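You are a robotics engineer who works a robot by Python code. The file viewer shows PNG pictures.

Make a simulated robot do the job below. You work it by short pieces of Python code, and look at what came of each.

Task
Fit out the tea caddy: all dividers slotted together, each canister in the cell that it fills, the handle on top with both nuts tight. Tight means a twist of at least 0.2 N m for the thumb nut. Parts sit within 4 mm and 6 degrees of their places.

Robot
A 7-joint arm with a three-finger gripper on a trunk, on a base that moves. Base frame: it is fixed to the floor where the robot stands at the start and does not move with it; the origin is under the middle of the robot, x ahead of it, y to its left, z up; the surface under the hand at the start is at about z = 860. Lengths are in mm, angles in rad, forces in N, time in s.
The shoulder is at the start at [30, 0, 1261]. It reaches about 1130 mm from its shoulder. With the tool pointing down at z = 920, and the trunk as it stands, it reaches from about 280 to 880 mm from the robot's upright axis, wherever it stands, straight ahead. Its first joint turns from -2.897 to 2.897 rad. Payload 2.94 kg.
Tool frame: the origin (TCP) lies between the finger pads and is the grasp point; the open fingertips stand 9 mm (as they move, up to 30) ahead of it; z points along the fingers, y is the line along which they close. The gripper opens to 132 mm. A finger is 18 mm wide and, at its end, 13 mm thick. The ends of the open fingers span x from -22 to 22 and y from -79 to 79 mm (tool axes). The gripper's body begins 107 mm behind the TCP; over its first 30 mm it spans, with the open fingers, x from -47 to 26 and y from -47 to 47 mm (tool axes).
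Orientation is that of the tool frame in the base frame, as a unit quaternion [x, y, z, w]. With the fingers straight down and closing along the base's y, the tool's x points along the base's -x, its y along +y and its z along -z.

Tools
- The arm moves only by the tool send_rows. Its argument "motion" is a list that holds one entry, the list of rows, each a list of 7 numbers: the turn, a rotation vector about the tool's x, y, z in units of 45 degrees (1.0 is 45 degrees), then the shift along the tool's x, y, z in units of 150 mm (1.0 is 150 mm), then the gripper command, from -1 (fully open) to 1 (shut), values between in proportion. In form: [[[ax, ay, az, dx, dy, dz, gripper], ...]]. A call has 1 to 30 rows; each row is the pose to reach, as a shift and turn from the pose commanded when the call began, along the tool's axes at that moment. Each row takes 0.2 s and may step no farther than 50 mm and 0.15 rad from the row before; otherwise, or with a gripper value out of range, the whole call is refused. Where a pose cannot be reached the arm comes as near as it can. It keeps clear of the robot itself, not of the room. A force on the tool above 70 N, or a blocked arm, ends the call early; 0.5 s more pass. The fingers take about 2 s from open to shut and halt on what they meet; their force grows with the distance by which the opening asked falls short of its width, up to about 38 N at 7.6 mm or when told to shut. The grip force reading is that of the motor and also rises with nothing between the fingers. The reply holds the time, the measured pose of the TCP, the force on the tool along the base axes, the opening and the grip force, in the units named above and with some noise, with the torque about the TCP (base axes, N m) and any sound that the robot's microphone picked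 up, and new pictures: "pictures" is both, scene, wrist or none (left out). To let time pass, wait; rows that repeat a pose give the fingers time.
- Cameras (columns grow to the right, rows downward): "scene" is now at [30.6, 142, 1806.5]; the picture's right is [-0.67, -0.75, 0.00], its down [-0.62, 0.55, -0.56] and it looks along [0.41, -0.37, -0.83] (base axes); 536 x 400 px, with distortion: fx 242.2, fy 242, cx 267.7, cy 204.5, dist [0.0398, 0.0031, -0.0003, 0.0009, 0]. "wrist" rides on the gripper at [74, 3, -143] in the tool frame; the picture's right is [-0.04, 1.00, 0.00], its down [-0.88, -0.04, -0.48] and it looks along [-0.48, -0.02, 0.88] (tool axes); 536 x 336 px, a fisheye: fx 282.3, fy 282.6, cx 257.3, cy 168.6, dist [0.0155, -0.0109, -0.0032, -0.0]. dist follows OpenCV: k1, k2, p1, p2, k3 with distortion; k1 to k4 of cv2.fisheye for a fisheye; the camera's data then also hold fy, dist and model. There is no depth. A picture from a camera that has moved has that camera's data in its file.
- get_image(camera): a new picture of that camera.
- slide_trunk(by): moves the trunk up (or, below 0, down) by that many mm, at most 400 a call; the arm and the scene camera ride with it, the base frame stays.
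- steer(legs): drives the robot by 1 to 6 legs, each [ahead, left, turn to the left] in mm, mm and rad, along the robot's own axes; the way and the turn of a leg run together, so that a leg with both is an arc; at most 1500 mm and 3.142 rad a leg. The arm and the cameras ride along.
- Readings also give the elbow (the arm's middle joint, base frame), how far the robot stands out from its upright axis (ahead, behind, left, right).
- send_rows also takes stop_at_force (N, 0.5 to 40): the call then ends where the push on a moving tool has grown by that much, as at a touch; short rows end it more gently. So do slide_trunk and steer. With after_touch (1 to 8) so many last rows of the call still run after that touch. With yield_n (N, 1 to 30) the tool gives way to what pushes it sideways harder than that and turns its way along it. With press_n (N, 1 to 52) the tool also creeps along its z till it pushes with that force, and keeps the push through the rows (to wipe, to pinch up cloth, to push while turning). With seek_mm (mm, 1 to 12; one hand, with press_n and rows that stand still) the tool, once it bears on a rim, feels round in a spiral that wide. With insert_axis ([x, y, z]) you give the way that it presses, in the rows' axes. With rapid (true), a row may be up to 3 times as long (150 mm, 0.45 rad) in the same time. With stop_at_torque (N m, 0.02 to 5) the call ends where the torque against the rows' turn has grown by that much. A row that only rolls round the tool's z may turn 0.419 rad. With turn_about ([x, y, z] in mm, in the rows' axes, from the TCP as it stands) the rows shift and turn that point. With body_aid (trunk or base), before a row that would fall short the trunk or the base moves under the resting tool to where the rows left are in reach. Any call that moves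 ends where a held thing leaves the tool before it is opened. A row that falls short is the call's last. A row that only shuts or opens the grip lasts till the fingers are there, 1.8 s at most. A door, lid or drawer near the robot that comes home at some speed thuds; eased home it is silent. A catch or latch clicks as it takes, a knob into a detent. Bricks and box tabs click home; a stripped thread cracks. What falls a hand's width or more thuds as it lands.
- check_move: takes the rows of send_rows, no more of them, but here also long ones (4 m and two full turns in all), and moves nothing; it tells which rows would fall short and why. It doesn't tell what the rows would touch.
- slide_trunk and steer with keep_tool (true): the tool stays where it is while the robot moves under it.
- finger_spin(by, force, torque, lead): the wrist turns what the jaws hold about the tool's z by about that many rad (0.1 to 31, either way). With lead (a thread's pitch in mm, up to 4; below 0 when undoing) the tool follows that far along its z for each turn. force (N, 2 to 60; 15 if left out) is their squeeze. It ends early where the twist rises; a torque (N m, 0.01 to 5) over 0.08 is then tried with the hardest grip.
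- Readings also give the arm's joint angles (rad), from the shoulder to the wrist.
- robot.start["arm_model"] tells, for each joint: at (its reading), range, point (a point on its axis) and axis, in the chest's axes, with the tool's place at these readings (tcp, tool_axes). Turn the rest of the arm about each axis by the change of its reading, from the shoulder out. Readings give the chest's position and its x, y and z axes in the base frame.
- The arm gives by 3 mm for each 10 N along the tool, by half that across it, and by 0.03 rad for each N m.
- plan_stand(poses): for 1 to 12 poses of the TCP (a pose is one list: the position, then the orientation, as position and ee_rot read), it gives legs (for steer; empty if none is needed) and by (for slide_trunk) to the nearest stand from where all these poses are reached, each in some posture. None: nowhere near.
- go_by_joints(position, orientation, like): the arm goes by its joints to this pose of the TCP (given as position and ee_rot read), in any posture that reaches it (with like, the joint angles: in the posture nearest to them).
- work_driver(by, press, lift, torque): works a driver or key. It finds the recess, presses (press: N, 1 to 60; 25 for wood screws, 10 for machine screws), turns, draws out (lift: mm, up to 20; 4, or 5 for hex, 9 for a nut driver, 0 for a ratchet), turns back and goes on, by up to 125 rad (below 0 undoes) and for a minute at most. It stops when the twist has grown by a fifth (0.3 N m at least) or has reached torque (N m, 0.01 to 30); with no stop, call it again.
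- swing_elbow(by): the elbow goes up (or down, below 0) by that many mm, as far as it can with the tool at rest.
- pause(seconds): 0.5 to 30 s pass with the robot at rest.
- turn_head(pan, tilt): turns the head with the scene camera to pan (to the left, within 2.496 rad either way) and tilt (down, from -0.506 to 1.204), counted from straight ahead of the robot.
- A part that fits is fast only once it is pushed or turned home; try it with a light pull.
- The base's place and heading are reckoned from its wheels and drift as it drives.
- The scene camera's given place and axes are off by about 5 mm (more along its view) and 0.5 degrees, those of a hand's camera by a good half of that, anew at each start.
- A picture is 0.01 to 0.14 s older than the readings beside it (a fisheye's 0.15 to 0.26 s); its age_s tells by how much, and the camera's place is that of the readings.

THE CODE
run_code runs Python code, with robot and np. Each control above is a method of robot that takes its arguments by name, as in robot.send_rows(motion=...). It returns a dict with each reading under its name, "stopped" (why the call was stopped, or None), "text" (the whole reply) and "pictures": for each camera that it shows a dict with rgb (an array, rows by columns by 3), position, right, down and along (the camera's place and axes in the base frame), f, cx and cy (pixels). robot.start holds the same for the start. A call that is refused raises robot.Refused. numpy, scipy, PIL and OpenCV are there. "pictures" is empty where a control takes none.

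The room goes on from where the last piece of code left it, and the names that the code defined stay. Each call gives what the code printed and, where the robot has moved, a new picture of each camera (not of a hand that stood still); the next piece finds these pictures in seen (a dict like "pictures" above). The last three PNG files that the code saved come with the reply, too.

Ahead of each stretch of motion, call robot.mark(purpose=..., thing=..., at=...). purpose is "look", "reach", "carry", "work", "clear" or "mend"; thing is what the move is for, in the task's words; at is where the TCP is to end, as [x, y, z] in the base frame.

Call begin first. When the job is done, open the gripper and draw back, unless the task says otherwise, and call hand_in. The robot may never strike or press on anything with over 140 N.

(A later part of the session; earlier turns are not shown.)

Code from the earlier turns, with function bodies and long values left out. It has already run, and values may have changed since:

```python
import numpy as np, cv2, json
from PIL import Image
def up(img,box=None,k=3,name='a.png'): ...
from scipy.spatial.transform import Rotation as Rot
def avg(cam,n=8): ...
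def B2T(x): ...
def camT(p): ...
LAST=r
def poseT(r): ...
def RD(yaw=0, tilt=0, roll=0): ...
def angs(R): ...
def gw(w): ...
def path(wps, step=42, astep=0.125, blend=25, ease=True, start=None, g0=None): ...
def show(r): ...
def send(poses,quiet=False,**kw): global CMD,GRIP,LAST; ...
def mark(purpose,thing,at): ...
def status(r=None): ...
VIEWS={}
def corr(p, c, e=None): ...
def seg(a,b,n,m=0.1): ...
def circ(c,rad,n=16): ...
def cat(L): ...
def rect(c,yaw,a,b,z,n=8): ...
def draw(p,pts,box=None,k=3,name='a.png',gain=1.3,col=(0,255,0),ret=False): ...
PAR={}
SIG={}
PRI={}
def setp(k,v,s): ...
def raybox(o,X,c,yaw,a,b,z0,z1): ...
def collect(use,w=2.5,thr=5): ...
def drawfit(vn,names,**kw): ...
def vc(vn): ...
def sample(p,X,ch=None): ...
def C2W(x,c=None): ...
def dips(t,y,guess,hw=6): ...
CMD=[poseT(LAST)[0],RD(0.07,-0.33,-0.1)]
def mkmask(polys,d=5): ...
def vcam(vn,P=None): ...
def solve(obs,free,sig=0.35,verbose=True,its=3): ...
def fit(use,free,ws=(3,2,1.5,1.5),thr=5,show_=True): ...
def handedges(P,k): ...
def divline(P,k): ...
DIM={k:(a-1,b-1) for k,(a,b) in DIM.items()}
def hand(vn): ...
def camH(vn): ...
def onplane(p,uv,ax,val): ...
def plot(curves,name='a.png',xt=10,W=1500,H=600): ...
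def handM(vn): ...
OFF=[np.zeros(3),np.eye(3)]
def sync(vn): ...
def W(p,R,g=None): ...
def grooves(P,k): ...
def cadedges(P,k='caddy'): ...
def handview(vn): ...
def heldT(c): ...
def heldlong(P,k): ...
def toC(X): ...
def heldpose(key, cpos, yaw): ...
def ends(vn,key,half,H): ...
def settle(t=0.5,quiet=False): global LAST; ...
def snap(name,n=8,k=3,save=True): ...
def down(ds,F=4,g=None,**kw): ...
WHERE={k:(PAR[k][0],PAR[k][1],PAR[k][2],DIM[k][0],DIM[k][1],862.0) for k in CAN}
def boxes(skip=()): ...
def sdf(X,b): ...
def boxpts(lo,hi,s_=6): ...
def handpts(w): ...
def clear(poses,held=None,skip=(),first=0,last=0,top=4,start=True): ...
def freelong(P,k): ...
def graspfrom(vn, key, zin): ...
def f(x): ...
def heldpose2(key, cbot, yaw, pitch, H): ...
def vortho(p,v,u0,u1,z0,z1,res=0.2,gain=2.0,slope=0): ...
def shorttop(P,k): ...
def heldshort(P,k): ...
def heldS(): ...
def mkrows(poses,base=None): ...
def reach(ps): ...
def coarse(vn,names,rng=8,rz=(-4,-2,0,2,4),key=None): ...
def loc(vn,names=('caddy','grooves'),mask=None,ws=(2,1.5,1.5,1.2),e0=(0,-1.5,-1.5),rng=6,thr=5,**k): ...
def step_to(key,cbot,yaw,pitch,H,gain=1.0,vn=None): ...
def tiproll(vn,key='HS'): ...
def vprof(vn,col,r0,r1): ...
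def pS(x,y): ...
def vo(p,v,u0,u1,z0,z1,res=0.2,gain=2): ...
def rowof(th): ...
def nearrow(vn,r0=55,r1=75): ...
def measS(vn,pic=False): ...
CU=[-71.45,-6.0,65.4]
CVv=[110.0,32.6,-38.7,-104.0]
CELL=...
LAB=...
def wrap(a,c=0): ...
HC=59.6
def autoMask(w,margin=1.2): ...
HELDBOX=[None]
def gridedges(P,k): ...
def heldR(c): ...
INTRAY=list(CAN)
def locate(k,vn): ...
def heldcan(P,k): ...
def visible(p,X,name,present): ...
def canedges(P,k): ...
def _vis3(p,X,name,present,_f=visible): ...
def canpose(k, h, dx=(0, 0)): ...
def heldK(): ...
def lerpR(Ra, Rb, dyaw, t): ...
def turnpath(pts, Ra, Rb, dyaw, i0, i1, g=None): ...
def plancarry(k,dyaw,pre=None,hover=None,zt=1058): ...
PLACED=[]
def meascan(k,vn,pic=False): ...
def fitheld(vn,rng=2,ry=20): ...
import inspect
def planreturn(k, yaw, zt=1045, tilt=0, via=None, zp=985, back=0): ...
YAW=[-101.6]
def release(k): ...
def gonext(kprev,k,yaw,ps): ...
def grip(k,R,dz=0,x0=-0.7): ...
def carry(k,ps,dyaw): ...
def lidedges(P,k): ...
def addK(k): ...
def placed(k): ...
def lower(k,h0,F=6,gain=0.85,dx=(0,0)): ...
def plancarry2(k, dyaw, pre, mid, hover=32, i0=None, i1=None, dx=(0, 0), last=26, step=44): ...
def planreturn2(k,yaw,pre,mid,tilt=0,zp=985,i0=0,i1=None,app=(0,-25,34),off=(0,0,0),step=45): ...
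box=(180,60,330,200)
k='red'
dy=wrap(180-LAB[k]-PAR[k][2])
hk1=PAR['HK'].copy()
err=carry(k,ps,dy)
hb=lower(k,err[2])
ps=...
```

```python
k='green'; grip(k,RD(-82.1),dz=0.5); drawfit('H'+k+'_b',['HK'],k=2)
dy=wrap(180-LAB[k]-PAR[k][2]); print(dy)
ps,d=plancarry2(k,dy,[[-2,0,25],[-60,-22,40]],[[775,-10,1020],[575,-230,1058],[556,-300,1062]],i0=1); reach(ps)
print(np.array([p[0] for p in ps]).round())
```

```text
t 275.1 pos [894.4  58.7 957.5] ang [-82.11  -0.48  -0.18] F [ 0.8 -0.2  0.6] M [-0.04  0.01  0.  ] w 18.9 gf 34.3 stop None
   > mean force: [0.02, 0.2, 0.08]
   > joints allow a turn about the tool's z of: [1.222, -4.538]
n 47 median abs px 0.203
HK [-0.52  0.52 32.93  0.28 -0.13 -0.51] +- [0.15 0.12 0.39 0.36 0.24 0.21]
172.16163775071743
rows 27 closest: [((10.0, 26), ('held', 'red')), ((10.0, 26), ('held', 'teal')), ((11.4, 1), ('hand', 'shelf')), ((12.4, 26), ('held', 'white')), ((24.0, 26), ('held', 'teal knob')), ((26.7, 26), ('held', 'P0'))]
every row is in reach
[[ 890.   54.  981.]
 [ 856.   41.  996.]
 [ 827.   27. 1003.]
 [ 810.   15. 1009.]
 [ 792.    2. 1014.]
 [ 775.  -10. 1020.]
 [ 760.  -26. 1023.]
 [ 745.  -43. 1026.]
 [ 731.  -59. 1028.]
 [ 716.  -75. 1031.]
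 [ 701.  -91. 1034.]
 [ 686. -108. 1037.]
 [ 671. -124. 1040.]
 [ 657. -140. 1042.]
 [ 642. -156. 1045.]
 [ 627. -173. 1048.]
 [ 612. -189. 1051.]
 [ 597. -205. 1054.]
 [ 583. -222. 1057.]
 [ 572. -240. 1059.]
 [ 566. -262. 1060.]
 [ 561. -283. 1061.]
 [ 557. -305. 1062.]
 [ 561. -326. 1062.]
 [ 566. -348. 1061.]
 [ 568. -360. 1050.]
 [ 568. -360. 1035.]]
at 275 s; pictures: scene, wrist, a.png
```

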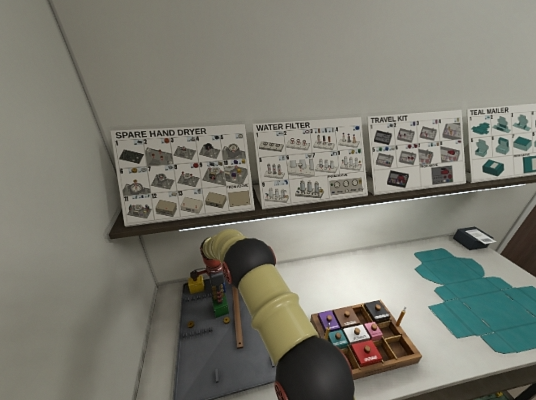

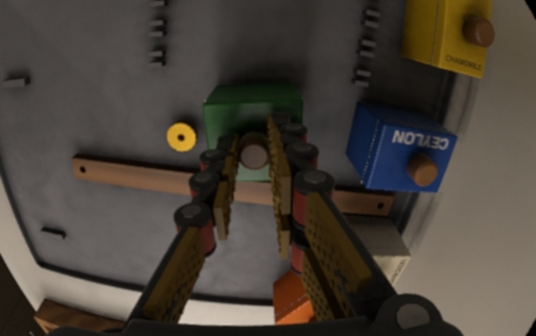

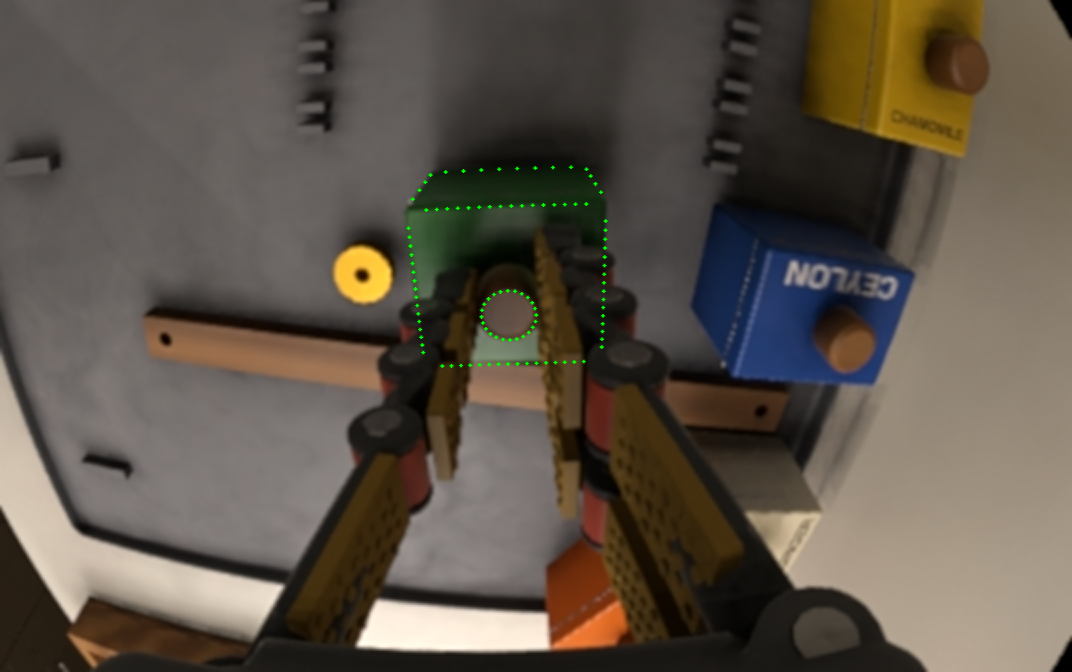

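```python
hk1=PAR['HK'].copy(); err=carry(k,ps,dy); print(hk1.round(2))
```

```text
t 281.6 pos [ 565.8 -358.  1034.1] ang [90.58 -1.04 -0.19] F [ 0.3  0.3 -1.6] M [-0.02 -0.02  0.  ] w 18.9 gf 34.8 stop None
   > joints allow a turn about the tool's z of: [5.061, -0.873]
n 51 median abs px 0.19
HK [ 0.7   0.44 32.69 -0.48 -0.15 -0.64] +- [0.1  0.11 0.24 0.24 0.25 0.14]
n 28 median abs px 0.106
e_green_c [-0.33 -2.04 -0.73  0.32  0.61 -1.31] +- [1.49 1.37 1.19 5.45 5.03 2.09]
green off cell du,dv [-1.87  0.22] bottom over rim 32.0 yaw,tilts [0.87 0.   0.38]
hand [ 565.5  -360.14 1033.39] [90.51 -1.02 -0.15] cmd-hand [2.48 0.38 1.73] [ 0.51  0.03 -0.1 ]
HK [ 0.7   0.44 32.69 -0.48 -0.15 -0.64]
[-0.52  0.52 32.93  0.28 -0.13 -0.51]
at 282 s; pictures: scene, wrist, w.png
```

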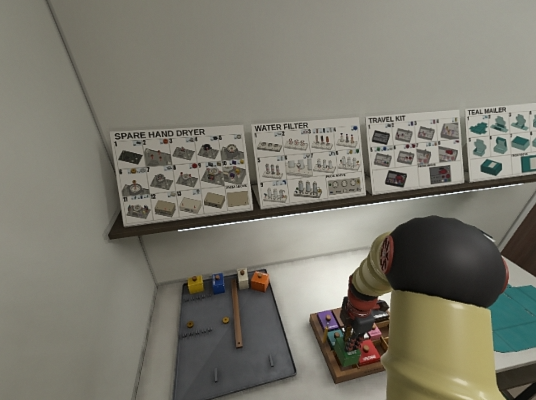

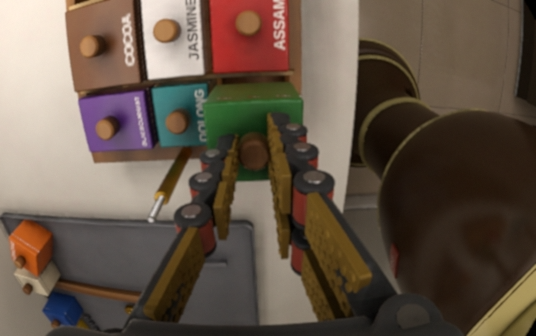

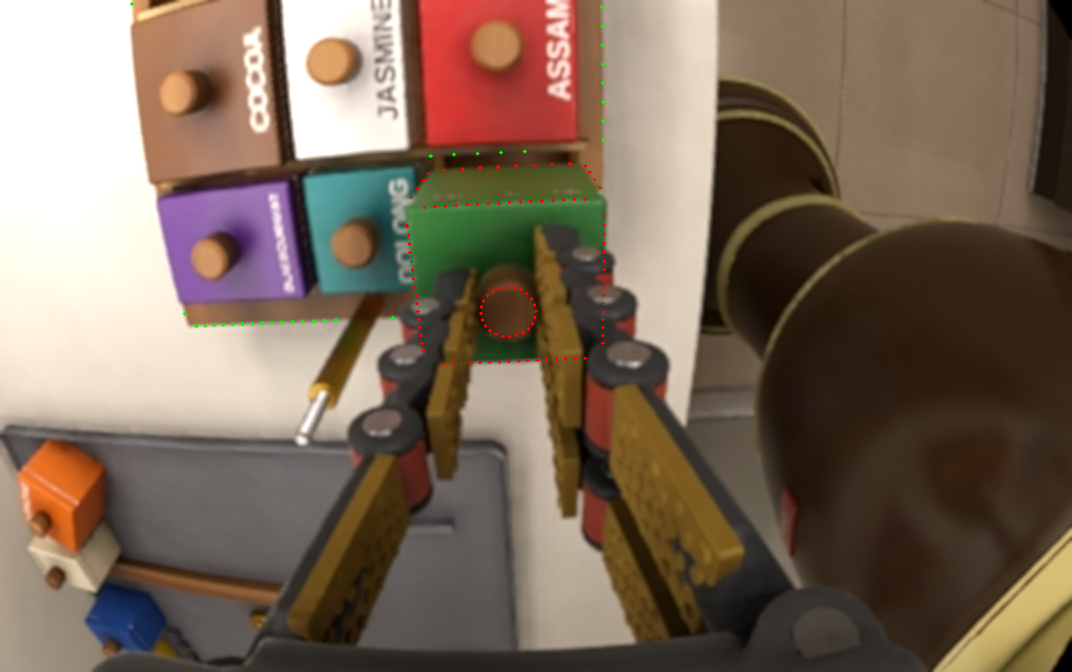

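```python
ORDER=['purple','white','pink','teal','brown','black','red','green']
def fitplaced(verbose=True):
    global WHERE
    keep=dict(WHERE); out={}
    for i,j in enumerate(ORDER):
        if j not in PLACED: continue
        addK(j); PAR['K'+j][3]=PRI['K'+j][3]=934; SIG['K'+j][3]=0.7
        for it,w in enumerate((2.2,1.6,1.2)):
            obs=[]
            for n,m in enumerate(ORDER[i+1:],i+1):
                vn=m+'_c'
                if vn not in VIEWS or vn in BADV: continue
                WHERE={q:keep[q] for q in ORDER[:n]}
                r_,c_=CELL[m]; c=C2W([CU[r_],CVv[c_],0])[0]; a,b=DIM[m]; HELDBOX[0]=(c[0],c[1],wrap(180-LAB[m]),a,b,940,1003)
                obs+=collect({vn:['K'+j]},w,3)
            if obs: solve(obs,['K'+j],verbose=False)
        n_=sum(len(o[2]) for o in obs); out[j]=n_
        if verbose: print(j,n_,'off centre',(PAR['K'+j]-PRI['K'+j]).round(2))
    WHERE=keep; HELDBOX[0]=None; return out
BADV=['green_c']
NK=fitplaced()
```

```text
purple 101 off centre [-0.67  0.66 -0.8  -1.49]
white 162 off centre [ 0.75  0.49 -0.44 -0.09]
pink 88 off centre [ 1.1   1.13  0.15 -0.3 ]
teal 98 off centre [-0.47 -0.45 -0.01 -1.41]
brown 59 off centre [ 0.4   1.42 -0.52 -1.53]
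black 30 off centre [-1.01  1.43  0.06 -1.11]
Traceback (most recent call last):
  File "code125", line 21, in <module>
    NK=fitplaced()
  File "code125", line 7, in fitplaced
    addK(j); PAR['K'+j][3]=PRI['K'+j][3]=934; SIG['K'+j][3]=0.7
    ~~~~^^^
  File "code95", line 5, in addK
    w=WHERE[k]; setp('K'+k,[w[0],w[1],w[2],931.3],[1,1,1,3]); MODEL['K'+k]=(lidedges,['K'+k])
      ~~~~~^^^
KeyError: 'red'
at 282 s; pictures: none, as the robot has not moved
```

```python
WHERE={j:(PAR[j][0],PAR[j][1],PAR[j][2],*DIM[j],862.0) for j in INTRAY}; HELDBOX[0]=None
for j in list(PLACED): placed(j)
print(list(WHERE),PLACED)
def fitplaced(verbose=True):
    global WHERE
    keep=dict(WHERE); out={}
    try:
        for i,j in enumerate(ORDER):
            if j not in PLACED: continue
            WHERE=keep; addK(j); PAR['K'+j][3]=PRI['K'+j][3]=933.2; SIG['K'+j][3]=0.7
            for it,w in enumerate((2.2,1.6,1.2)):
                obs=[]
                for n,m in enumerate(ORDER[i+1:],i+1):
                    vn=m+'_c'
                    if vn not in VIEWS or vn in BADV: continue
                    WHERE={q:keep[q] for q in ORDER[:n]}
                    r_,c_=CELL[m]; c=C2W([CU[r_],CVv[c_],0])[0]; a,b=DIM[m]; HELDBOX[0]=(c[0],c[1],wrap(180-LAB[m]),a,b,940,1003)
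                    obs+=collect({vn:['K'+j]},w,3)
                if obs: solve(obs,['K'+j],verbose=False)
            n_=sum(len(o[2]) for o in obs); out[j]=n_
            if verbose: print(j,n_,'off centre',(PAR['K'+j]-PRI['K'+j]).round(2))
    finally:
        WHERE=keep; HELDBOX[0]=None
    return out
NK=fitplaced()
def meascan(k,vn,pic=False,resnap=True,refit=True):
    if resnap: snap(vn,save=False)
    VIEWS[vn]['mask']=autoMask(VIEWS[vn]['w'])
    if refit: PRI['HK'][:]=PAR['HK']; SIG['HK'][:]=[1,.3,.3,2,.4,.5]; fitheld(vn)
    o,R=heldR(PAR['HK']); a,b=DIM[k]; tp,tR=VIEWS[vn]['tool']; c=tp+np.array([0,-2.5,-1])+tR@o
    HELDBOX[0]=(c[0],c[1],angs(tR@R)[0],a,b,c[2]-HC,c[2])
    names=['caddy','grooves','grid']+['K'+j for j in NK if NK[j]>25]
    loc(vn,names,e0=(0.5,-2.5,-1),rng=4,thr=4)
    hp,hR=handM(vn); bot=toC(hp+hR@(o+R@[0,0,HC]))[0]; A=angs(hR@R); r_,c_=CELL[k]
    err=np.array([bot[0]-CU[r_],bot[1]-CVv[c_],bot[2],wrap(A[0]-wrap(180-LAB[k])-PAR['caddy'][2]),A[1],A[2]])
    print(k,'off cell du,dv',err[:2].round(2),'bottom over rim %.1f'%err[2],'yaw,tilts',err[3:].round(2)); sync(vn)
    if pic:
        a_=drawfit(vn,names,gain=1.3,ret=True,k=2); b_=drawfit('H'+vn,['HK'],gain=1.3,ret=True,k=2); m=(np.abs(b_.astype(int)-[0,255,0]).sum(2)<120); a_[m]=[255,0,0]; Image.fromarray(a_).save('w.png')
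    HELDBOX[0]=None
    return err
err=meascan(k,'green_c',True,resnap=False,refit=False)
hk2=PAR['HK'].copy(); A=drawfit('Hgreen_c',['HK'],gain=2.0,ret=True,k=4,box=box); PAR['HK'][:]=hk1
B=drawfit('Hgreen_c',['HK'],gain=2.0,ret=True,k=4,box=box); C=drawfit('Hgreen_b',['HK'],gain=2.0,ret=True,k=4,box=box)
Image.fromarray(np.hstack([A,B,C])).save('a.png'); PAR['HK'][:]=hk2
```

```text
['orange', 'cream', 'blue', 'yellow', 'purple', 'white', 'pink', 'teal', 'brown', 'black', 'red'] ['purple', 'white', 'pink', 'teal', 'brown', 'black', 'red']
purple 101 off centre [-0.68  0.67 -0.76 -0.78]
white 162 off centre [ 0.75  0.47 -0.44  0.65]
pink 87 off centre [1.08 1.1  0.08 0.43]
teal 99 off centre [-0.54 -0.42 -0.17 -0.89]
brown 59 off centre [ 0.45  1.42 -0.5  -0.8 ]
black 16 off centre [-0.    1.25  0.29 -0.45]
red 0 off centre [0. 0. 0. 0.]
n 167 median abs px 0.179
e_green_c [ 1.21 -2.08 -0.17  1.66  5.51 -2.86] +- [0.62 0.52 0.3  2.   2.42 1.06]
green off cell du,dv [-1.35  0.48] bottom over rim 32.7 yaw,tilts [0.78 0.28 0.3 ]
hand [ 566.47 -360.   1034.02] [90.43 -0.94  0.13] cmd-hand [1.5  0.24 1.1 ] [ 0.43 -0.25 -0.02]
at 282 s; pictures: w.png, a.png
```

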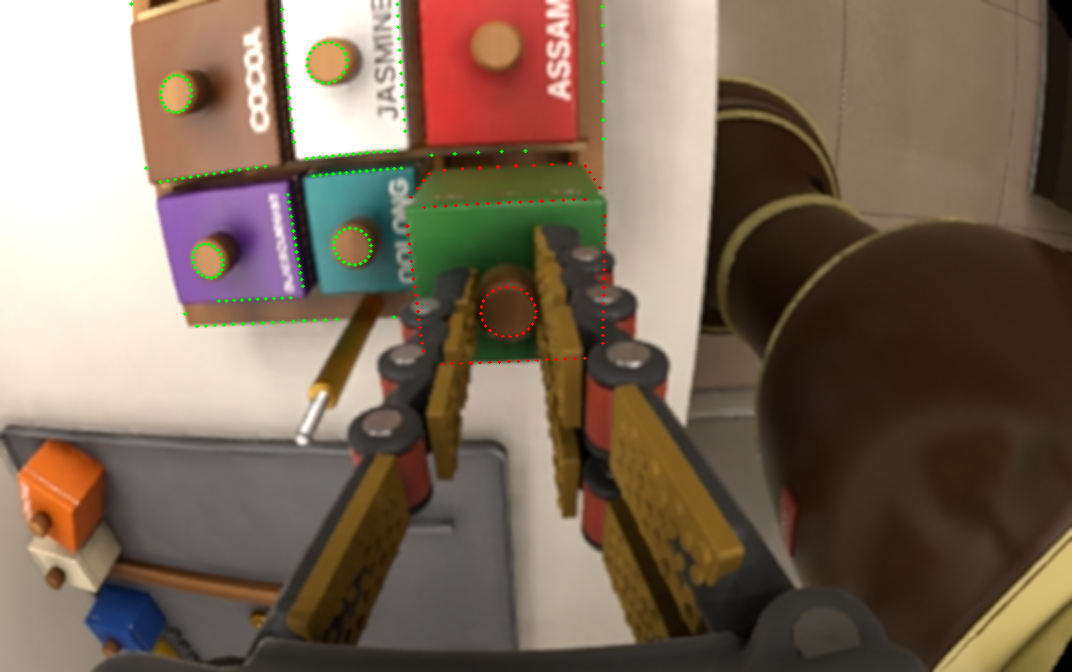

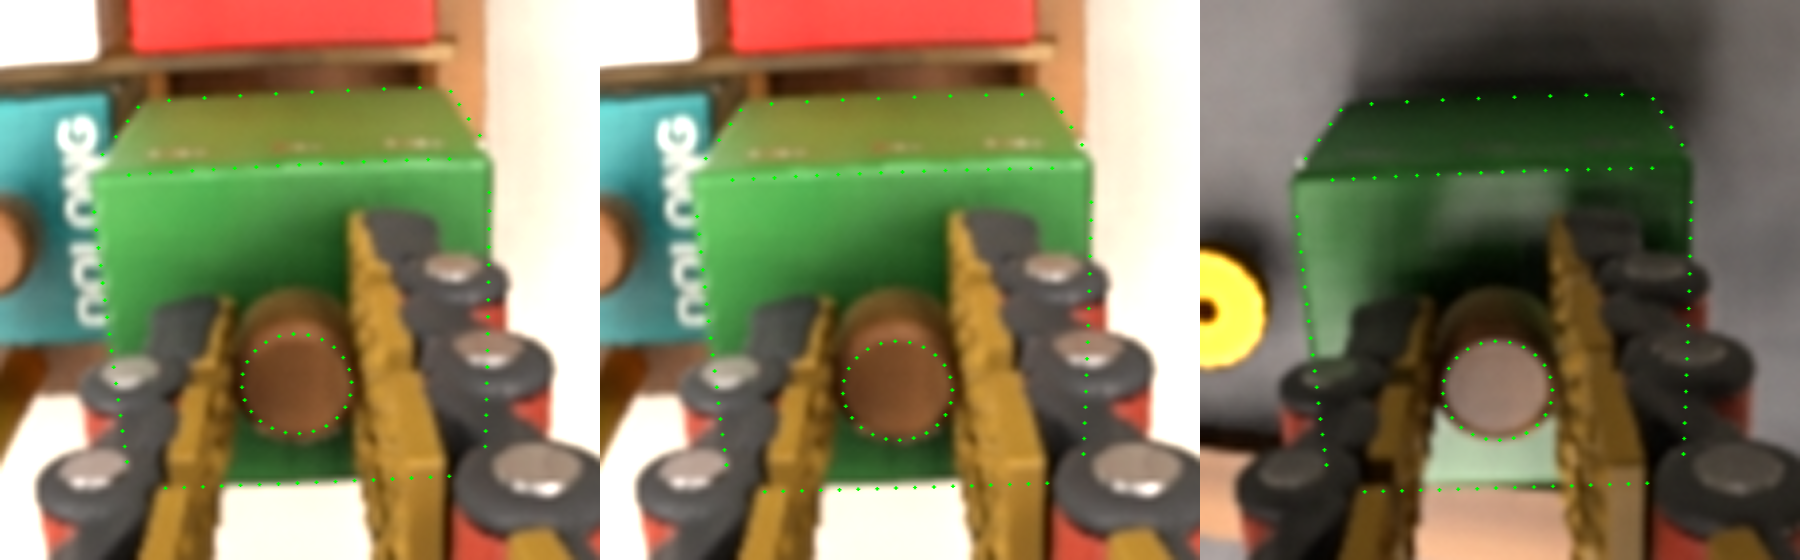

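```python
PAR['HK'][:]=0.5*hk1+0.5*hk2
hb=lower(k,err[2],dx=(0.25,0))
if hb<-32: placed(k); YAW[0]=angs(CMD[1])[0]
print(LAST['text'])
am=robot.start['arm_model']; print(am)
```

```text
t 285.8 pos [ 567.9 -359.2  965.4] ang [90.17 -0.43 -0.54] F [ 0.4 -0.  -0.8] M [ 0.02 -0.02 -0.02] w 18.9 gf 34.5 stop stopped in row 10: the force on the tool changed by as much as was asked; the commanded pose now lies on the row's line, as far along as the tool got
   > joints allow a turn about the tool's z of: [5.061, -0.873]
   > stopped in row 10: the force on the tool changed by as much as was asked; the commanded pose now lies on the row's line, as far along as the tool got
bottom now about -36.0 over rim (floor -36.0)
clock: 285.8
position: [477.9, -472.4, 965.4]
ee_rot: [-0.628, 0.778, -0.006, 0.0]
ft_force: [0.4, -0.1, -0.8]
ft_torque: [0.02, -0.02, -0.02]
gripper_width: 18.9
grasp_force: 34.5
joint angles: [0.738, 0.115, 0.752, 1.852, -0.003, 0.407, -2.086]
elbow: [319.7, -331.0, 1594.4]
joints allow a turn about the tool's z of: [5.061, -0.873]
trunk travel left (down, up): [-325.0, 215.0]
robot x, y, heading: [123.1, -181.7, 0.006]
stands out: [418.0, 302.0, 270.0, 387.0]
chest position: [126.4, -182.5, 1260.2]
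chest axes: [[1.0, 0.0045, -0.0031], [-0.0045, 1.0, 0.0015], [0.0031, -0.0015, 1.0]]
head pan, tilt: [-0.452, 0.55]
stopped in row 10: the force on the tool changed by as much as was asked; the commanded pose now lies on the row's line, as far along as the tool got
{'at': [0.20647, -0.04084, 0.36984, 1.85302, 0.00052, 0.95731, -0.207], 'range': [[-2.86234, 2.86234], [-1.46608, 2.05949], [-0.45379, 1.65806], [0.03491, 2.56563], [-2.86234, 2.86234], [-2.00713, 2.00713], [-3.00197, 3.00197]], 'point': [[26.4, -0.4, -176.8], [25.8, -0.4, 1.2], [16.1, 1.4, 224.5], [124.6, -21.6, 423.1], [254.0, -48.6, 381.7], [479.5, -95.7, 221.4], [479.9, -95.7, 151.4]], 'axis': [[0.0034, 0.0003, -1.0], [0.2051, 0.9787, 0.001], [0.2051, 0.9787, 0.001], [0.2051, 0.9787, 0.001], [0.8034, -0.1678, -0.5712], [0.2054, 0.9787, 0.0015], [0.0056, 0.0003, -1.0]], 'slides': [False, False, False, False, False, False, False], 'tcp': [481.0, -95.6, -46.6], 'tool_axes': [[-1.0, 0.0, -0.0056], [0.0, 1.0, 0.0003], [0.0056, 0.0003, -1.0]]}
at 286 s; pictures: scene, wrist
```

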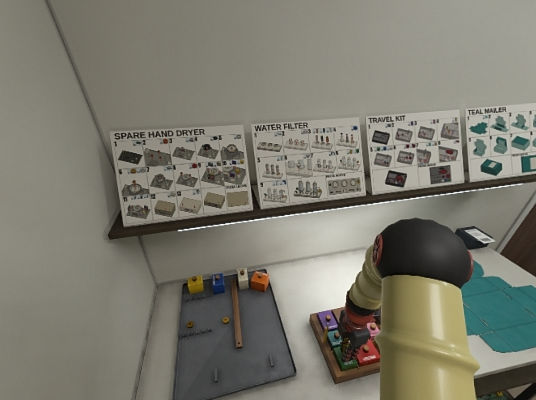

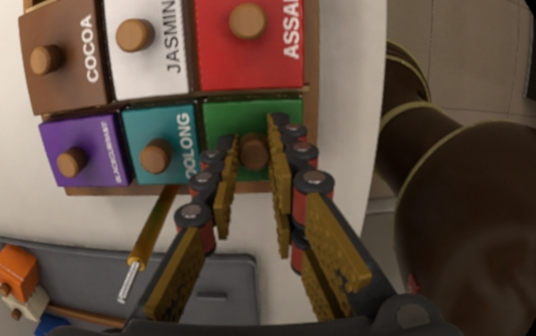

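```python
from scipy.optimize import least_squares
AT=np.array(am['at']); PT=np.array(am['point']); AX=np.array(am['axis']); AX/=np.linalg.norm(AX,axis=1)[:,None]
TA=np.array(am['tool_axes']).T
def fk(q,drop=0,chest=None):
    R=np.eye(3); t=np.zeros(3); pts=[]; axs=[]
    for i in range(7):
        pts.append(R@PT[i]+t); axs.append(R@AX[i])
        Ri=Rot.from_rotvec(AX[i]*(q[i]-AT[i])).as_matrix(); t=R@(PT[i]-Ri@PT[i])+t; R=R@Ri
    C=np.array(LAST['chest axes']).T; c=np.array([126.4,-182.5,1260.2-drop])
    f=lambda x:B2T(C@x+c); Bm=np.array([B2T(e) for e in np.eye(3)]).T
    return f(R@np.array(am['tcp'])+t),Bm@C@R@TA,[f(p) for p in pts],[Bm@C@a for a in axs]
p_,R_,_,_=fk(LAST['joint angles']); print(p_.round(1),angs(R_).round(1),poseT(LAST)[0].round(1))
def ik(p,R,drop,q0=None):
    def res(q):
        a,b,_,_=fk(q,drop); return np.r_[a-p,200*Rot.from_matrix(b.T@R).as_rotvec(),30*(q[2]-0.395*q[3])]
    yaw=angs(R)[0]; q0=q0 if q0 is not None else np.array([0.1,0.8,0.35,0.9,0,0.9,-np.radians(yaw)])
    s=least_squares(res,q0,bounds=(np.array(am['range'])[:,0]-[0,0,0,0,0,0,3],np.array(am['range'])[:,1]+[0,0,0,0,0,0,3])); return s.x,np.linalg.norm(s.fun[:6])
def shelfgap(q,drop,zs=1330,us=877):
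    _,_,P,A=fk(q,drop); w=P[5]; out=[]
    for s_ in np.arange(0,300,10):
        x=w-A[4]*s_; r=60 if s_==0 else 52
        out.append(np.hypot(max(us-x[0],0),max(zs-x[2],0))-r)
    return min(out),w
for j,yaw in[('orange',-31.5),('cream',-2),('blue',1),('yellow',3.4)]:
    for drop in(60,120,180,240):
        row=[]
        for tilt in(0,5,10,15,20):
            R=RD(yaw,tilt); zax=R[:,2]; sn=np.hypot(zax[0],zax[1])
            g=np.array([PAR[j][0],PAR[j][1],924+22*sn])-zax*30; pre=g+[0,0,27]
            q,e=ik(pre,R,drop); gap,w=shelfgap(q,drop)
            row.append('t%2d gap%4.0f q4 %.2f%s'%(tilt,gap,q[3],'!' if e>1 else ' '))
        print(j,drop,' | '.join(row))
```

```text
[ 565.  -360.8  968.6] [90.  -0.4 -0.7] [ 567.9 -359.2  965.4]
orange 60 t 0 gap -21 q4 0.77  | t 5 gap -19 q4 0.87  | t10 gap -12 q4 0.96  | t15 gap  -2 q4 1.04  | t20 gap  11 q4 1.11 
orange 120 t 0 gap  -9 q4 0.74  | t 5 gap  -9 q4 0.85  | t10 gap  -4 q4 0.94  | t15 gap   5 q4 1.02  | t20 gap  17 q4 1.09 
orange 180 t 0 gap   4 q4 0.69  | t 5 gap   2 q4 0.80  | t10 gap   6 q4 0.89  | t15 gap  13 q4 0.98  | t20 gap  23 q4 1.06 
orange 240 t 0 gap  19 q4 0.60  | t 5 gap  14 q4 0.72  | t10 gap  15 q4 0.83  | t15 gap  20 q4 0.92  | t20 gap  29 q4 1.00 
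cream 60 t 0 gap -12 q4 0.52  | t 5 gap -19 q4 0.69  | t10 gap -18 q4 0.82  | t15 gap -10 q4 0.93  | t20 gap   2 q4 1.02 
cream 120 t 0 gap   4 q4 0.47  | t 5 gap  -6 q4 0.66  | t10 gap  -7 q4 0.79  | t15 gap  -1 q4 0.91  | t20 gap  10 q4 1.00 
cream 180 t 0 gap  21 q4 0.37  | t 5 gap   8 q4 0.59  | t10 gap   5 q4 0.74  | t15 gap   8 q4 0.86  | t20 gap  17 q4 0.97 
cream 240 t 0 gap  21 q4 0.14! | t 5 gap  20 q4 0.48  | t10 gap  18 q4 0.66  | t15 gap  18 q4 0.79  | t20 gap  25 q4 0.91 
blue 60 t 0 gap   6 q4 0.34  | t 5 gap -10 q4 0.58  | t10 gap -11 q4 0.73  | t15 gap  -5 q4 0.85  | t20 gap   6 q4 0.95 
blue 120 t 0 gap  21 q4 0.24  | t 5 gap   3 q4 0.54  | t10 gap  -1 q4 0.70  | t15 gap   3 q4 0.82  | t20 gap  13 q4 0.93 
blue 180 t 0 gap  21 q4 0.15! | t 5 gap  19 q4 0.45  | t10 gap  11 q4 0.64  | t15 gap  13 q4 0.78  | t20 gap  21 q4 0.89 
blue 240 t 0 gap  23 q4 0.18! | t 5 gap  20 q4 0.27  | t10 gap  22 q4 0.54  | t15 gap  23 q4 0.70  | t20 gap  28 q4 0.82 
yellow 60 t 0 gap  23 q4 0.21! | t 5 gap  21 q4 0.17! | t10 gap   9 q4 0.37  | t15 gap   3 q4 0.59  | t20 gap   8 q4 0.73 
yellow 120 t 0 gap  24 q4 0.21! | t 5 gap  22 q4 0.18! | t10 gap  22 q4 0.29  | t15 gap  13 q4 0.55  | t20 gap  16 q4 0.70 
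yellow 180 t 0 gap  27 q4 0.22! | t 5 gap  24 q4 0.20! | t10 gap  23 q4 0.15! | t15 gap  25 q4 0.47  | t20 gap  25 q4 0.65 
yellow 240 t 0 gap  30 q4 0.23! | t 5 gap  27 q4 0.21! | t10 gap  25 q4 0.18! | t15 gap  25 q4 0.31  | t20 gap  31 q4 0.56
at 286 s; pictures: none, as the robot has not moved
```

```python
print('gaps earlier: black %.0f green %.0f'%(shelfgap([0.223,0.623,0.482,1.22,-0.002,0.815,1.192],0)[0],shelfgap([-0.065,0.759,0.414,1.051,-0.012,0.913,1.724],0)[0]))
pc=CMD[0].copy(); Ra=CMD[1].copy()
pts=[pc+[0,0,34],pc+[-4,10,58],[556,-290,1030],[600,-200,1025]]
wp=turnpath(pts,Ra,RD(70),70-YAW[0],0,3); wp=[(p,R,gw(32 if i==0 else 38)) for i,(p,R,g) in enumerate(wp)]
ps=path(wp,step=45,astep=0.138,blend=18,g0=gw(32)); d=clear(ps,first=1,top=5)
if d>15 and reach(ps):
    release('green'); mark('reach','orange canister',[PAR['orange'][0],PAR['orange'][1],954]); send(ps); YAW[0]=70
    LAST=robot.slide_trunk(by=-230,keep_tool=True); show(LAST); status(); print(LAST['chest position'])
```

```text
gaps earlier: black 11 green 1
rows 7 closest: [((15.8, 1), ('hand', 'green knob')), ((29.2, 1), ('hand', 'teal knob')), ((32.0, 2), ('hand', 'post L')), ((33.2, 1), ('hand', 'green')), ((35.0, 1), ('hand', 'teal'))]
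every row is in reach
t 288.5 pos [ 600.4 -198.5 1026.6] ang [69.84  0.01  0.26] F [ 0.3  0.2 -0.3] M [-0.02  0.02  0.01] w 38.0 gf 0.0 stop None
   > joints allow a turn about the tool's z of: [4.363, -1.571]
t 295.9 pos [ 600.7 -198.  1026.4] ang [69.84  0.11  0.2 ] F [-0.2 -0.4 -0.5] M [ 0.01  0.02 -0.01] w 38.0 gf 0.1 stop None
q [0.356, -0.283, 0.534, 1.824, 0.003, 1.066, -1.356] elbow [ 220. -150. 1461.] trunk [-103.0, 437.0] base [123.1, -181.7, 0.006]
[124.3, -180.4, 1037.6]
at 296 s; pictures: scene, wrist
```

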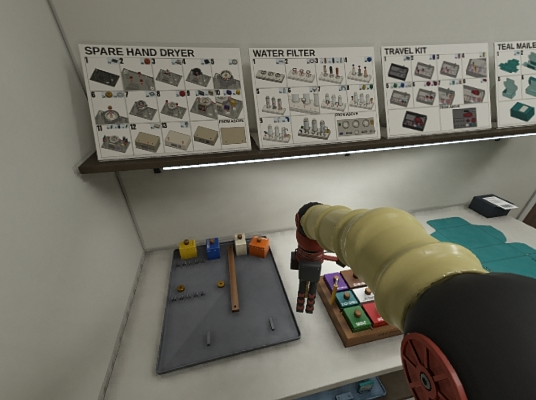

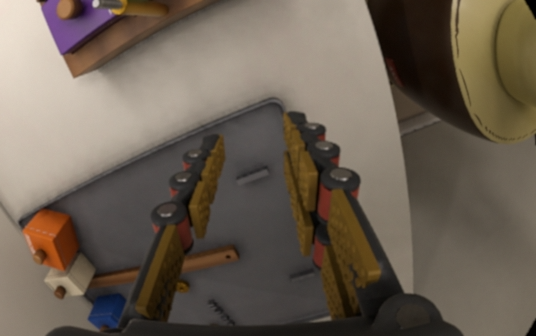

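```python
DROP=222.6
S5=camT(avg('scene',6)); VIEWS['S5']=S5; up(S5['rgb'],(60,120,400,400),3,'s.png')
def gapcheck(ps,dz=6):
    out=[]; q=None
    for p,R,g in ps:
        q,e=ik(np.array(p)-[0,0,dz*np.clip((np.hypot(p[0]-188,p[1]+150)-450)/300,0,1)],R,DROP,q); out.append((round(shelfgap(q,DROP)[0]),round(q[3],2),round(e,1)))
    print('shelf gap, q4, err:',out); return min(o[0] for o in out)
def pregrasp(k,yaw,tilt,upz=27):
    R=RD(yaw,tilt); zax=R[:,2]; sn=np.hypot(zax[0],zax[1]); tipc=np.array([PAR[k][0],PAR[k][1],PAR['hz'][0]+2.5+22*sn])
    hold=tipc-zax*6; tipc[:2]-=(hold-tipc)[:2]
    return tipc-zax*30+[0,0,upz],R
OFF[0]=np.array([-1.,0,6]); OFF[1]=np.eye(3)
p,R=pregrasp('orange',58.3,0); tp=p+OFF[0]
ps=path(turnpath([[780,-170,1000],tp+[-60,-6,3],tp],CMD[1],R,58.3-70,-1+1,2,gw(38)),step=45); clear(ps); gapcheck(ps); reach(ps)
for n,px_ in[('b1',(157,168)),('b2',(347,154)),('lampL',(160,168.5)),('lampR',(500,141))]:
    print(n,[onplane(S5,px_,z).round() for z in(1345,1330,1300)])
```

```text
rows 10 closest: [((11.1, 9), ('hand', 'orange knob')), ((12.3, 6), ('hand', 'shelf')), ((30.6, 9), ('hand', 'orange')), ((40.0, 9), ('hand', 'cream'))]
shelf gap, q4, err: [(196, np.float64(1.69), np.float64(0.0)), (155, np.float64(1.6), np.float64(0.0)), (114, np.float64(1.51), np.float64(0.0)), (76, np.float64(1.41), np.float64(0.0)), (43, np.float64(1.3), np.float64(0.0)), (18, np.float64(1.18), np.float64(0.0)), (14, np.float64(1.04), np.float64(0.0)), (9, np.float64(0.88), np.float64(0.0)), (11, np.float64(0.72), np.float64(0.0)), (14, np.float64(0.63), np.float64(0.0))]
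every row is in reach
Traceback (most recent call last):
  File "code130", line 16, in <module>
    print(n,[onplane(S5,px_,z).round() for z in(1345,1330,1300)])
             ~~~~~~~^^^^^^^^^^
TypeError: onplane() missing 1 required positional argument: 'val'
at 296 s; pictures: scene, wrist, s.png
```

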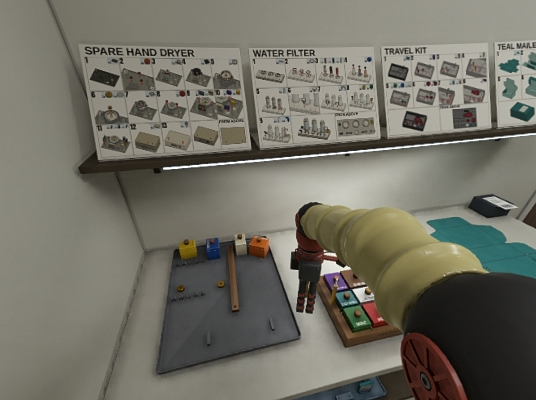

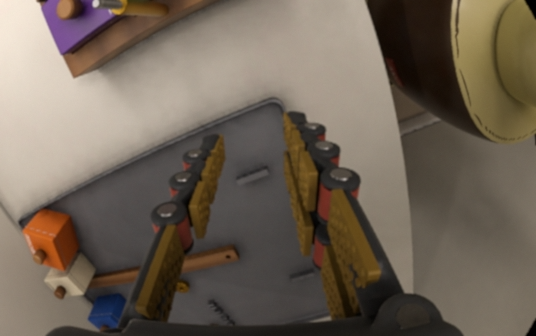

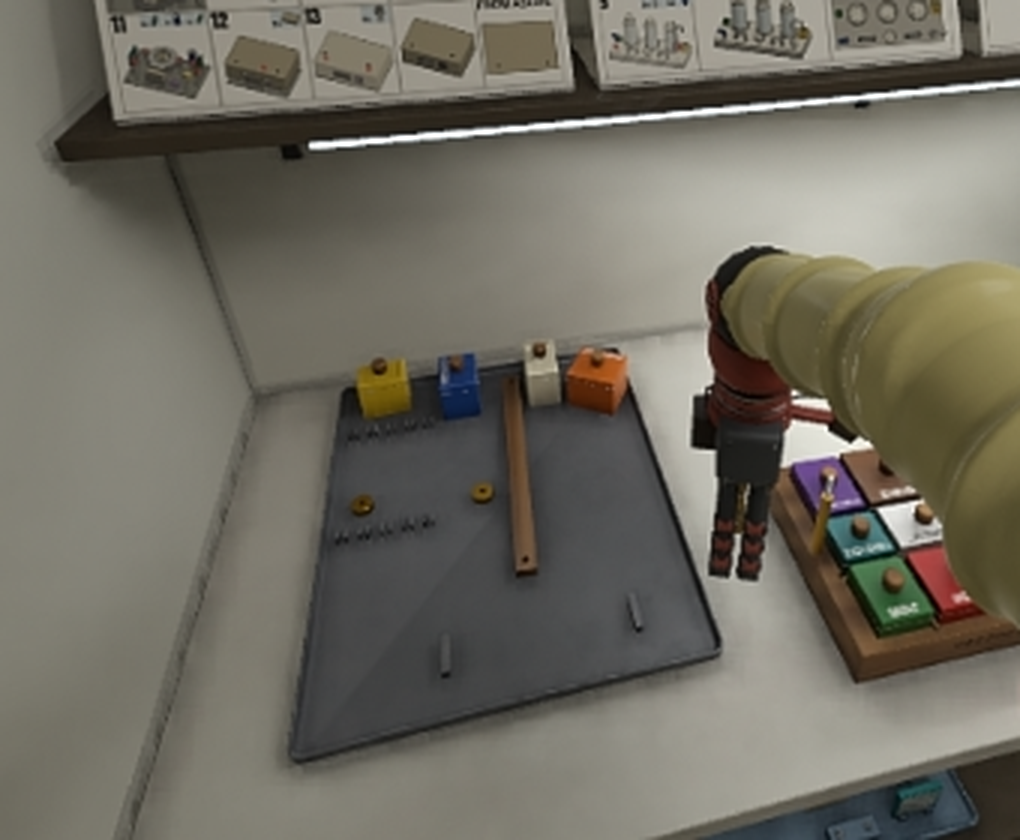

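```python
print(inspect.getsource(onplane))
for n,px_ in[('b1',(157,172)),('b2',(347,155.5)),('lampL',(163,168.5)),('lamp2',(260,161))]:
    print(n,[onplane(S5,px_,0,u).round() for u in(880,950,1030,1110)])
up(np.clip(S5['f32']*1.6,0,255).astype(np.uint8),(135,150,195,190),12,'s.png')
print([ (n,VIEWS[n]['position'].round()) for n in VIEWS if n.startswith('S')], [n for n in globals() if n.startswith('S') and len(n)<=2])
```

```text
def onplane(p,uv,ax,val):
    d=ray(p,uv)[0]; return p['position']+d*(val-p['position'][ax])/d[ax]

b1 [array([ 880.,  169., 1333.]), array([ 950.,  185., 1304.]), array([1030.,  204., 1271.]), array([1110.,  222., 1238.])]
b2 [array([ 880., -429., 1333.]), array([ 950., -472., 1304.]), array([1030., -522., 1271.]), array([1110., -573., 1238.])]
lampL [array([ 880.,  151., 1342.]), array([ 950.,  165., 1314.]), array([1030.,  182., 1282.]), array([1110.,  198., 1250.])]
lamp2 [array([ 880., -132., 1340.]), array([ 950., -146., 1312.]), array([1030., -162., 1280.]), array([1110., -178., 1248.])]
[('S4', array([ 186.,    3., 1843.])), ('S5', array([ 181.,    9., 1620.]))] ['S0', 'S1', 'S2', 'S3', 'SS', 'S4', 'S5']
at 296 s; pictures: s.png
```

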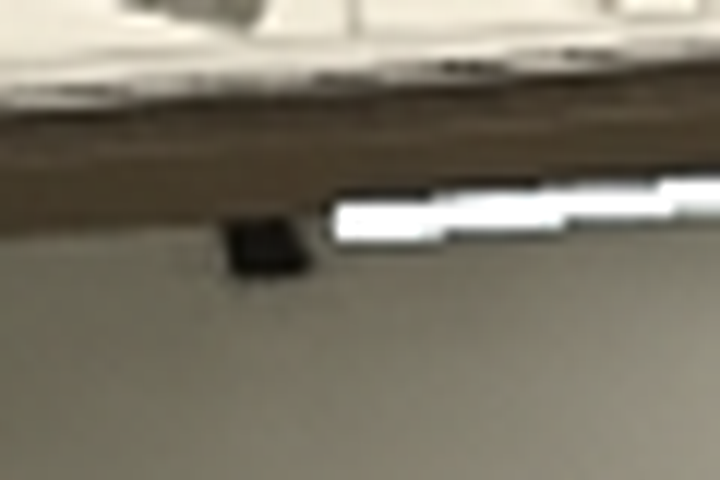

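```python
ps=path(turnpath([[780,-170,996],tp+[-60,-6,0],tp],CMD[1],R,58.3-70,0,2,gw(38)),step=45); clear(ps); gapcheck(ps)
k='orange'; mark('reach',k+' canister',[PAR[k][0],PAR[k][1],954]); send(ps); YAW[0]=58.3; settle(quiet=True); snap(k+'_a',save=False); locate(k,k+'_a')
drawfit(k+'_a',INTRAY+['handle'],k=2); status(); print(shelfgap(LAST['joint angles'],DROP))
```

```text
rows 10 closest: [((10.6, 8), ('hand', 'orange knob')), ((15.6, 6), ('hand', 'shelf')), ((30.6, 9), ('hand', 'orange')), ((40.0, 9), ('hand', 'cream'))]
shelf gap, q4, err: [(196, np.float64(1.69), np.float64(0.0)), (155, np.float64(1.6), np.float64(0.0)), (115, np.float64(1.51), np.float64(0.0)), (78, np.float64(1.42), np.float64(0.0)), (45, np.float64(1.31), np.float64(0.0)), (22, np.float64(1.18), np.float64(0.0)), (17, np.float64(1.05), np.float64(0.0)), (11, np.float64(0.88), np.float64(0.0)), (11, np.float64(0.72), np.float64(0.0)), (14, np.float64(0.63), np.float64(0.0))]
t 298.4 pos [ 981.7 -139.7  989.4] ang [58.25  0.19  0.17] F [-0.1 -0.2 -0.5] M [-0.02 -0.    0.02] w 38.0 gf 0.1 stop None
   > joints allow a turn about the tool's z of: [4.014, -1.92]
n 110 median abs px 0.239
e_orange_a [ 1.98 -1.74 -3.47  3.64  3.26 -0.38] +- [0.33 0.41 0.36 1.91 1.16 0.89]
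orange [ 982.72 -140.88  -31.2 ] moved in fit [0.08 0.15 0.58]
hand [ 984.17 -141.78  985.11] [58.23  0.33  0.28] cmd-hand [-2.53  0.76  2.26] [-0.43 -0.07  0.07]
q [0.22, 0.805, 0.19, 0.721, 0.003, 1.417, -1.016] elbow [ 560. -144. 1283.] trunk [-103.0, 437.0] base [123.1, -181.7, 0.006]
(np.float64(3.6967248024204196), array([ 974.34254192, -145.97692179, 1259.20068897]))
at 299 s; pictures: scene, wrist, a.png
```

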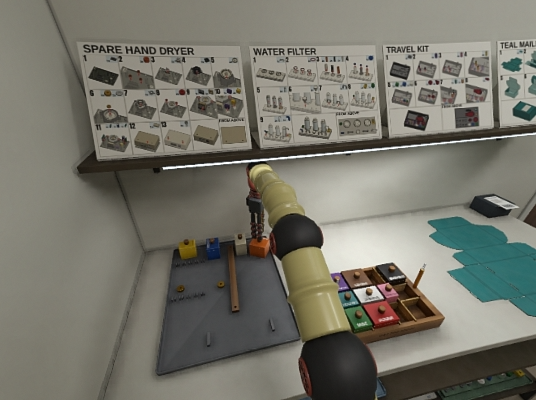

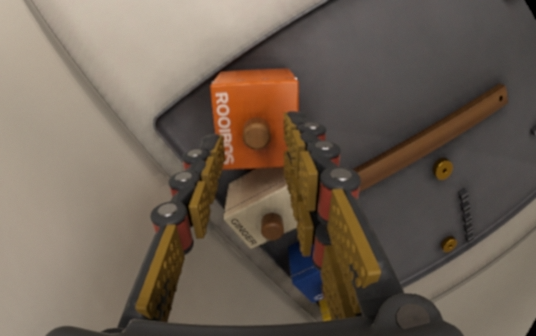

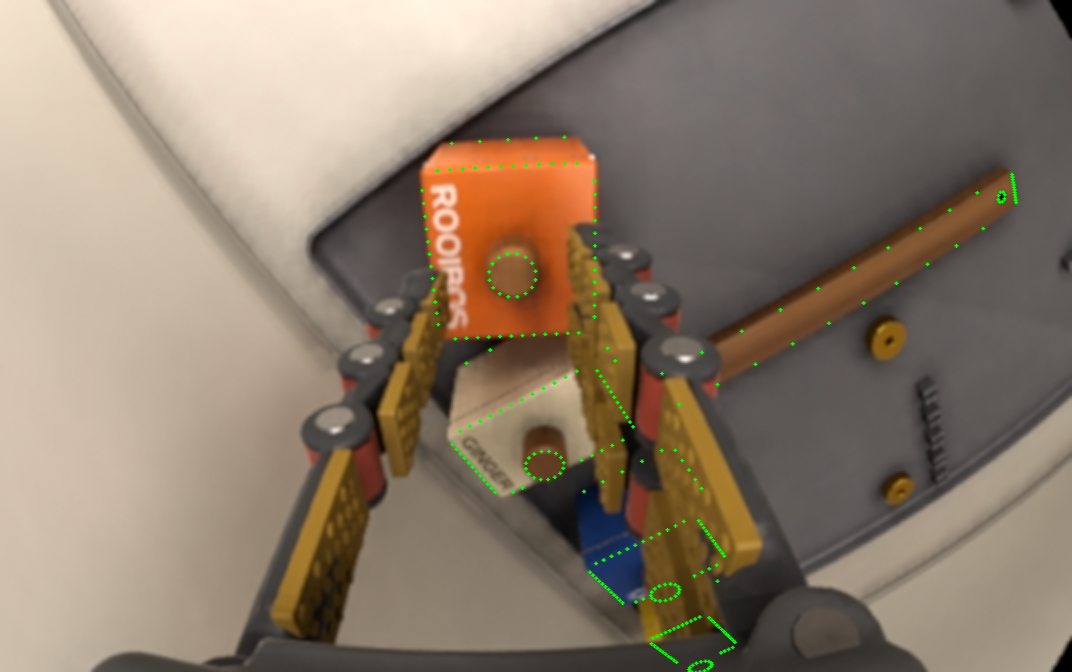

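```python
grip(k,RD(58.5),dz=0); drawfit('H'+k+'_b',['HK'],k=2)
dy=wrap(180-LAB[k]-PAR[k][2]); print(dy)
ps,d=plancarry2(k,dy,[[-2,0,20],[-120,-12,24],[-185,-40,40]],[[750,-260,1056],[722,-350,1070]],i0=1); reach(ps); gapcheck(ps[:9],2)
print(np.array([p[0] for p in ps]).round())
```

```text
t 302.0 pos [ 980.  -140.9  956.1] ang [58.61 -0.18 -0.42] F [-0.5  0.3 -0.1] M [-0.02 -0.02  0.  ] w 19.0 gf 37.9 stop None
   > mean force: [-0.03, -0.15, 0.0]
   > joints allow a turn about the tool's z of: [4.014, -1.92]
n 53 median abs px 0.18
HK [-2.08 -0.19 32.37  0.54 -0.41  0.92] +- [0.12 0.12 0.32 0.29 0.27 0.13]
-148.7983704872148
rows 25 closest: [((12.4, 24), ('held', 'pink')), ((14.5, 21), ('held', 'pink knob')), ((16.3, 19), ('held', 'white knob')), ((17.7, 1), ('held', 'table')), ((17.8, 12), ('held', 'purple knob')), ((17.9, 17), ('held', 'brown knob'))]
every row is in reach
shelf gap, q4, err: [(20, np.float64(0.71), np.float64(0.0)), (16, np.float64(0.88), np.float64(0.0)), (23, np.float64(1.04), np.float64(0.0)), (25, np.float64(1.16), np.float64(0.0)), (30, np.float64(1.23), np.float64(0.0)), (41, np.float64(1.29), np.float64(0.0)), (46, np.float64(1.32), np.float64(0.0)), (49, np.float64(1.33), np.float64(0.0)), (56, np.float64(1.33), np.float64(0.0))]
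[[ 972. -142.  973.]
 [ 933. -146.  978.]
 [ 890. -150.  979.]
 [ 853. -156.  982.]
 [ 828. -167.  988.]
 [ 804. -177.  994.]
 [ 788. -194. 1006.]
 [ 776. -214. 1021.]
 [ 765. -234. 1036.]
 [ 753. -254. 1051.]
 [ 744. -278. 1059.]
 [ 736. -304. 1063.]
 [ 728. -330. 1067.]
 [ 718. -355. 1070.]
 [ 703. -378. 1069.]
 [ 687. -401. 1068.]
 [ 671. -423. 1067.]
 [ 655. -446. 1066.]
 [ 640. -468. 1065.]
 [ 624. -491. 1064.]
 [ 608. -514. 1063.]
 [ 592. -536. 1062.]
 [ 577. -559. 1061.]
 [ 568. -571. 1049.]
 [ 568. -571. 1035.]]
at 302 s; pictures: scene, wrist, a.png
```

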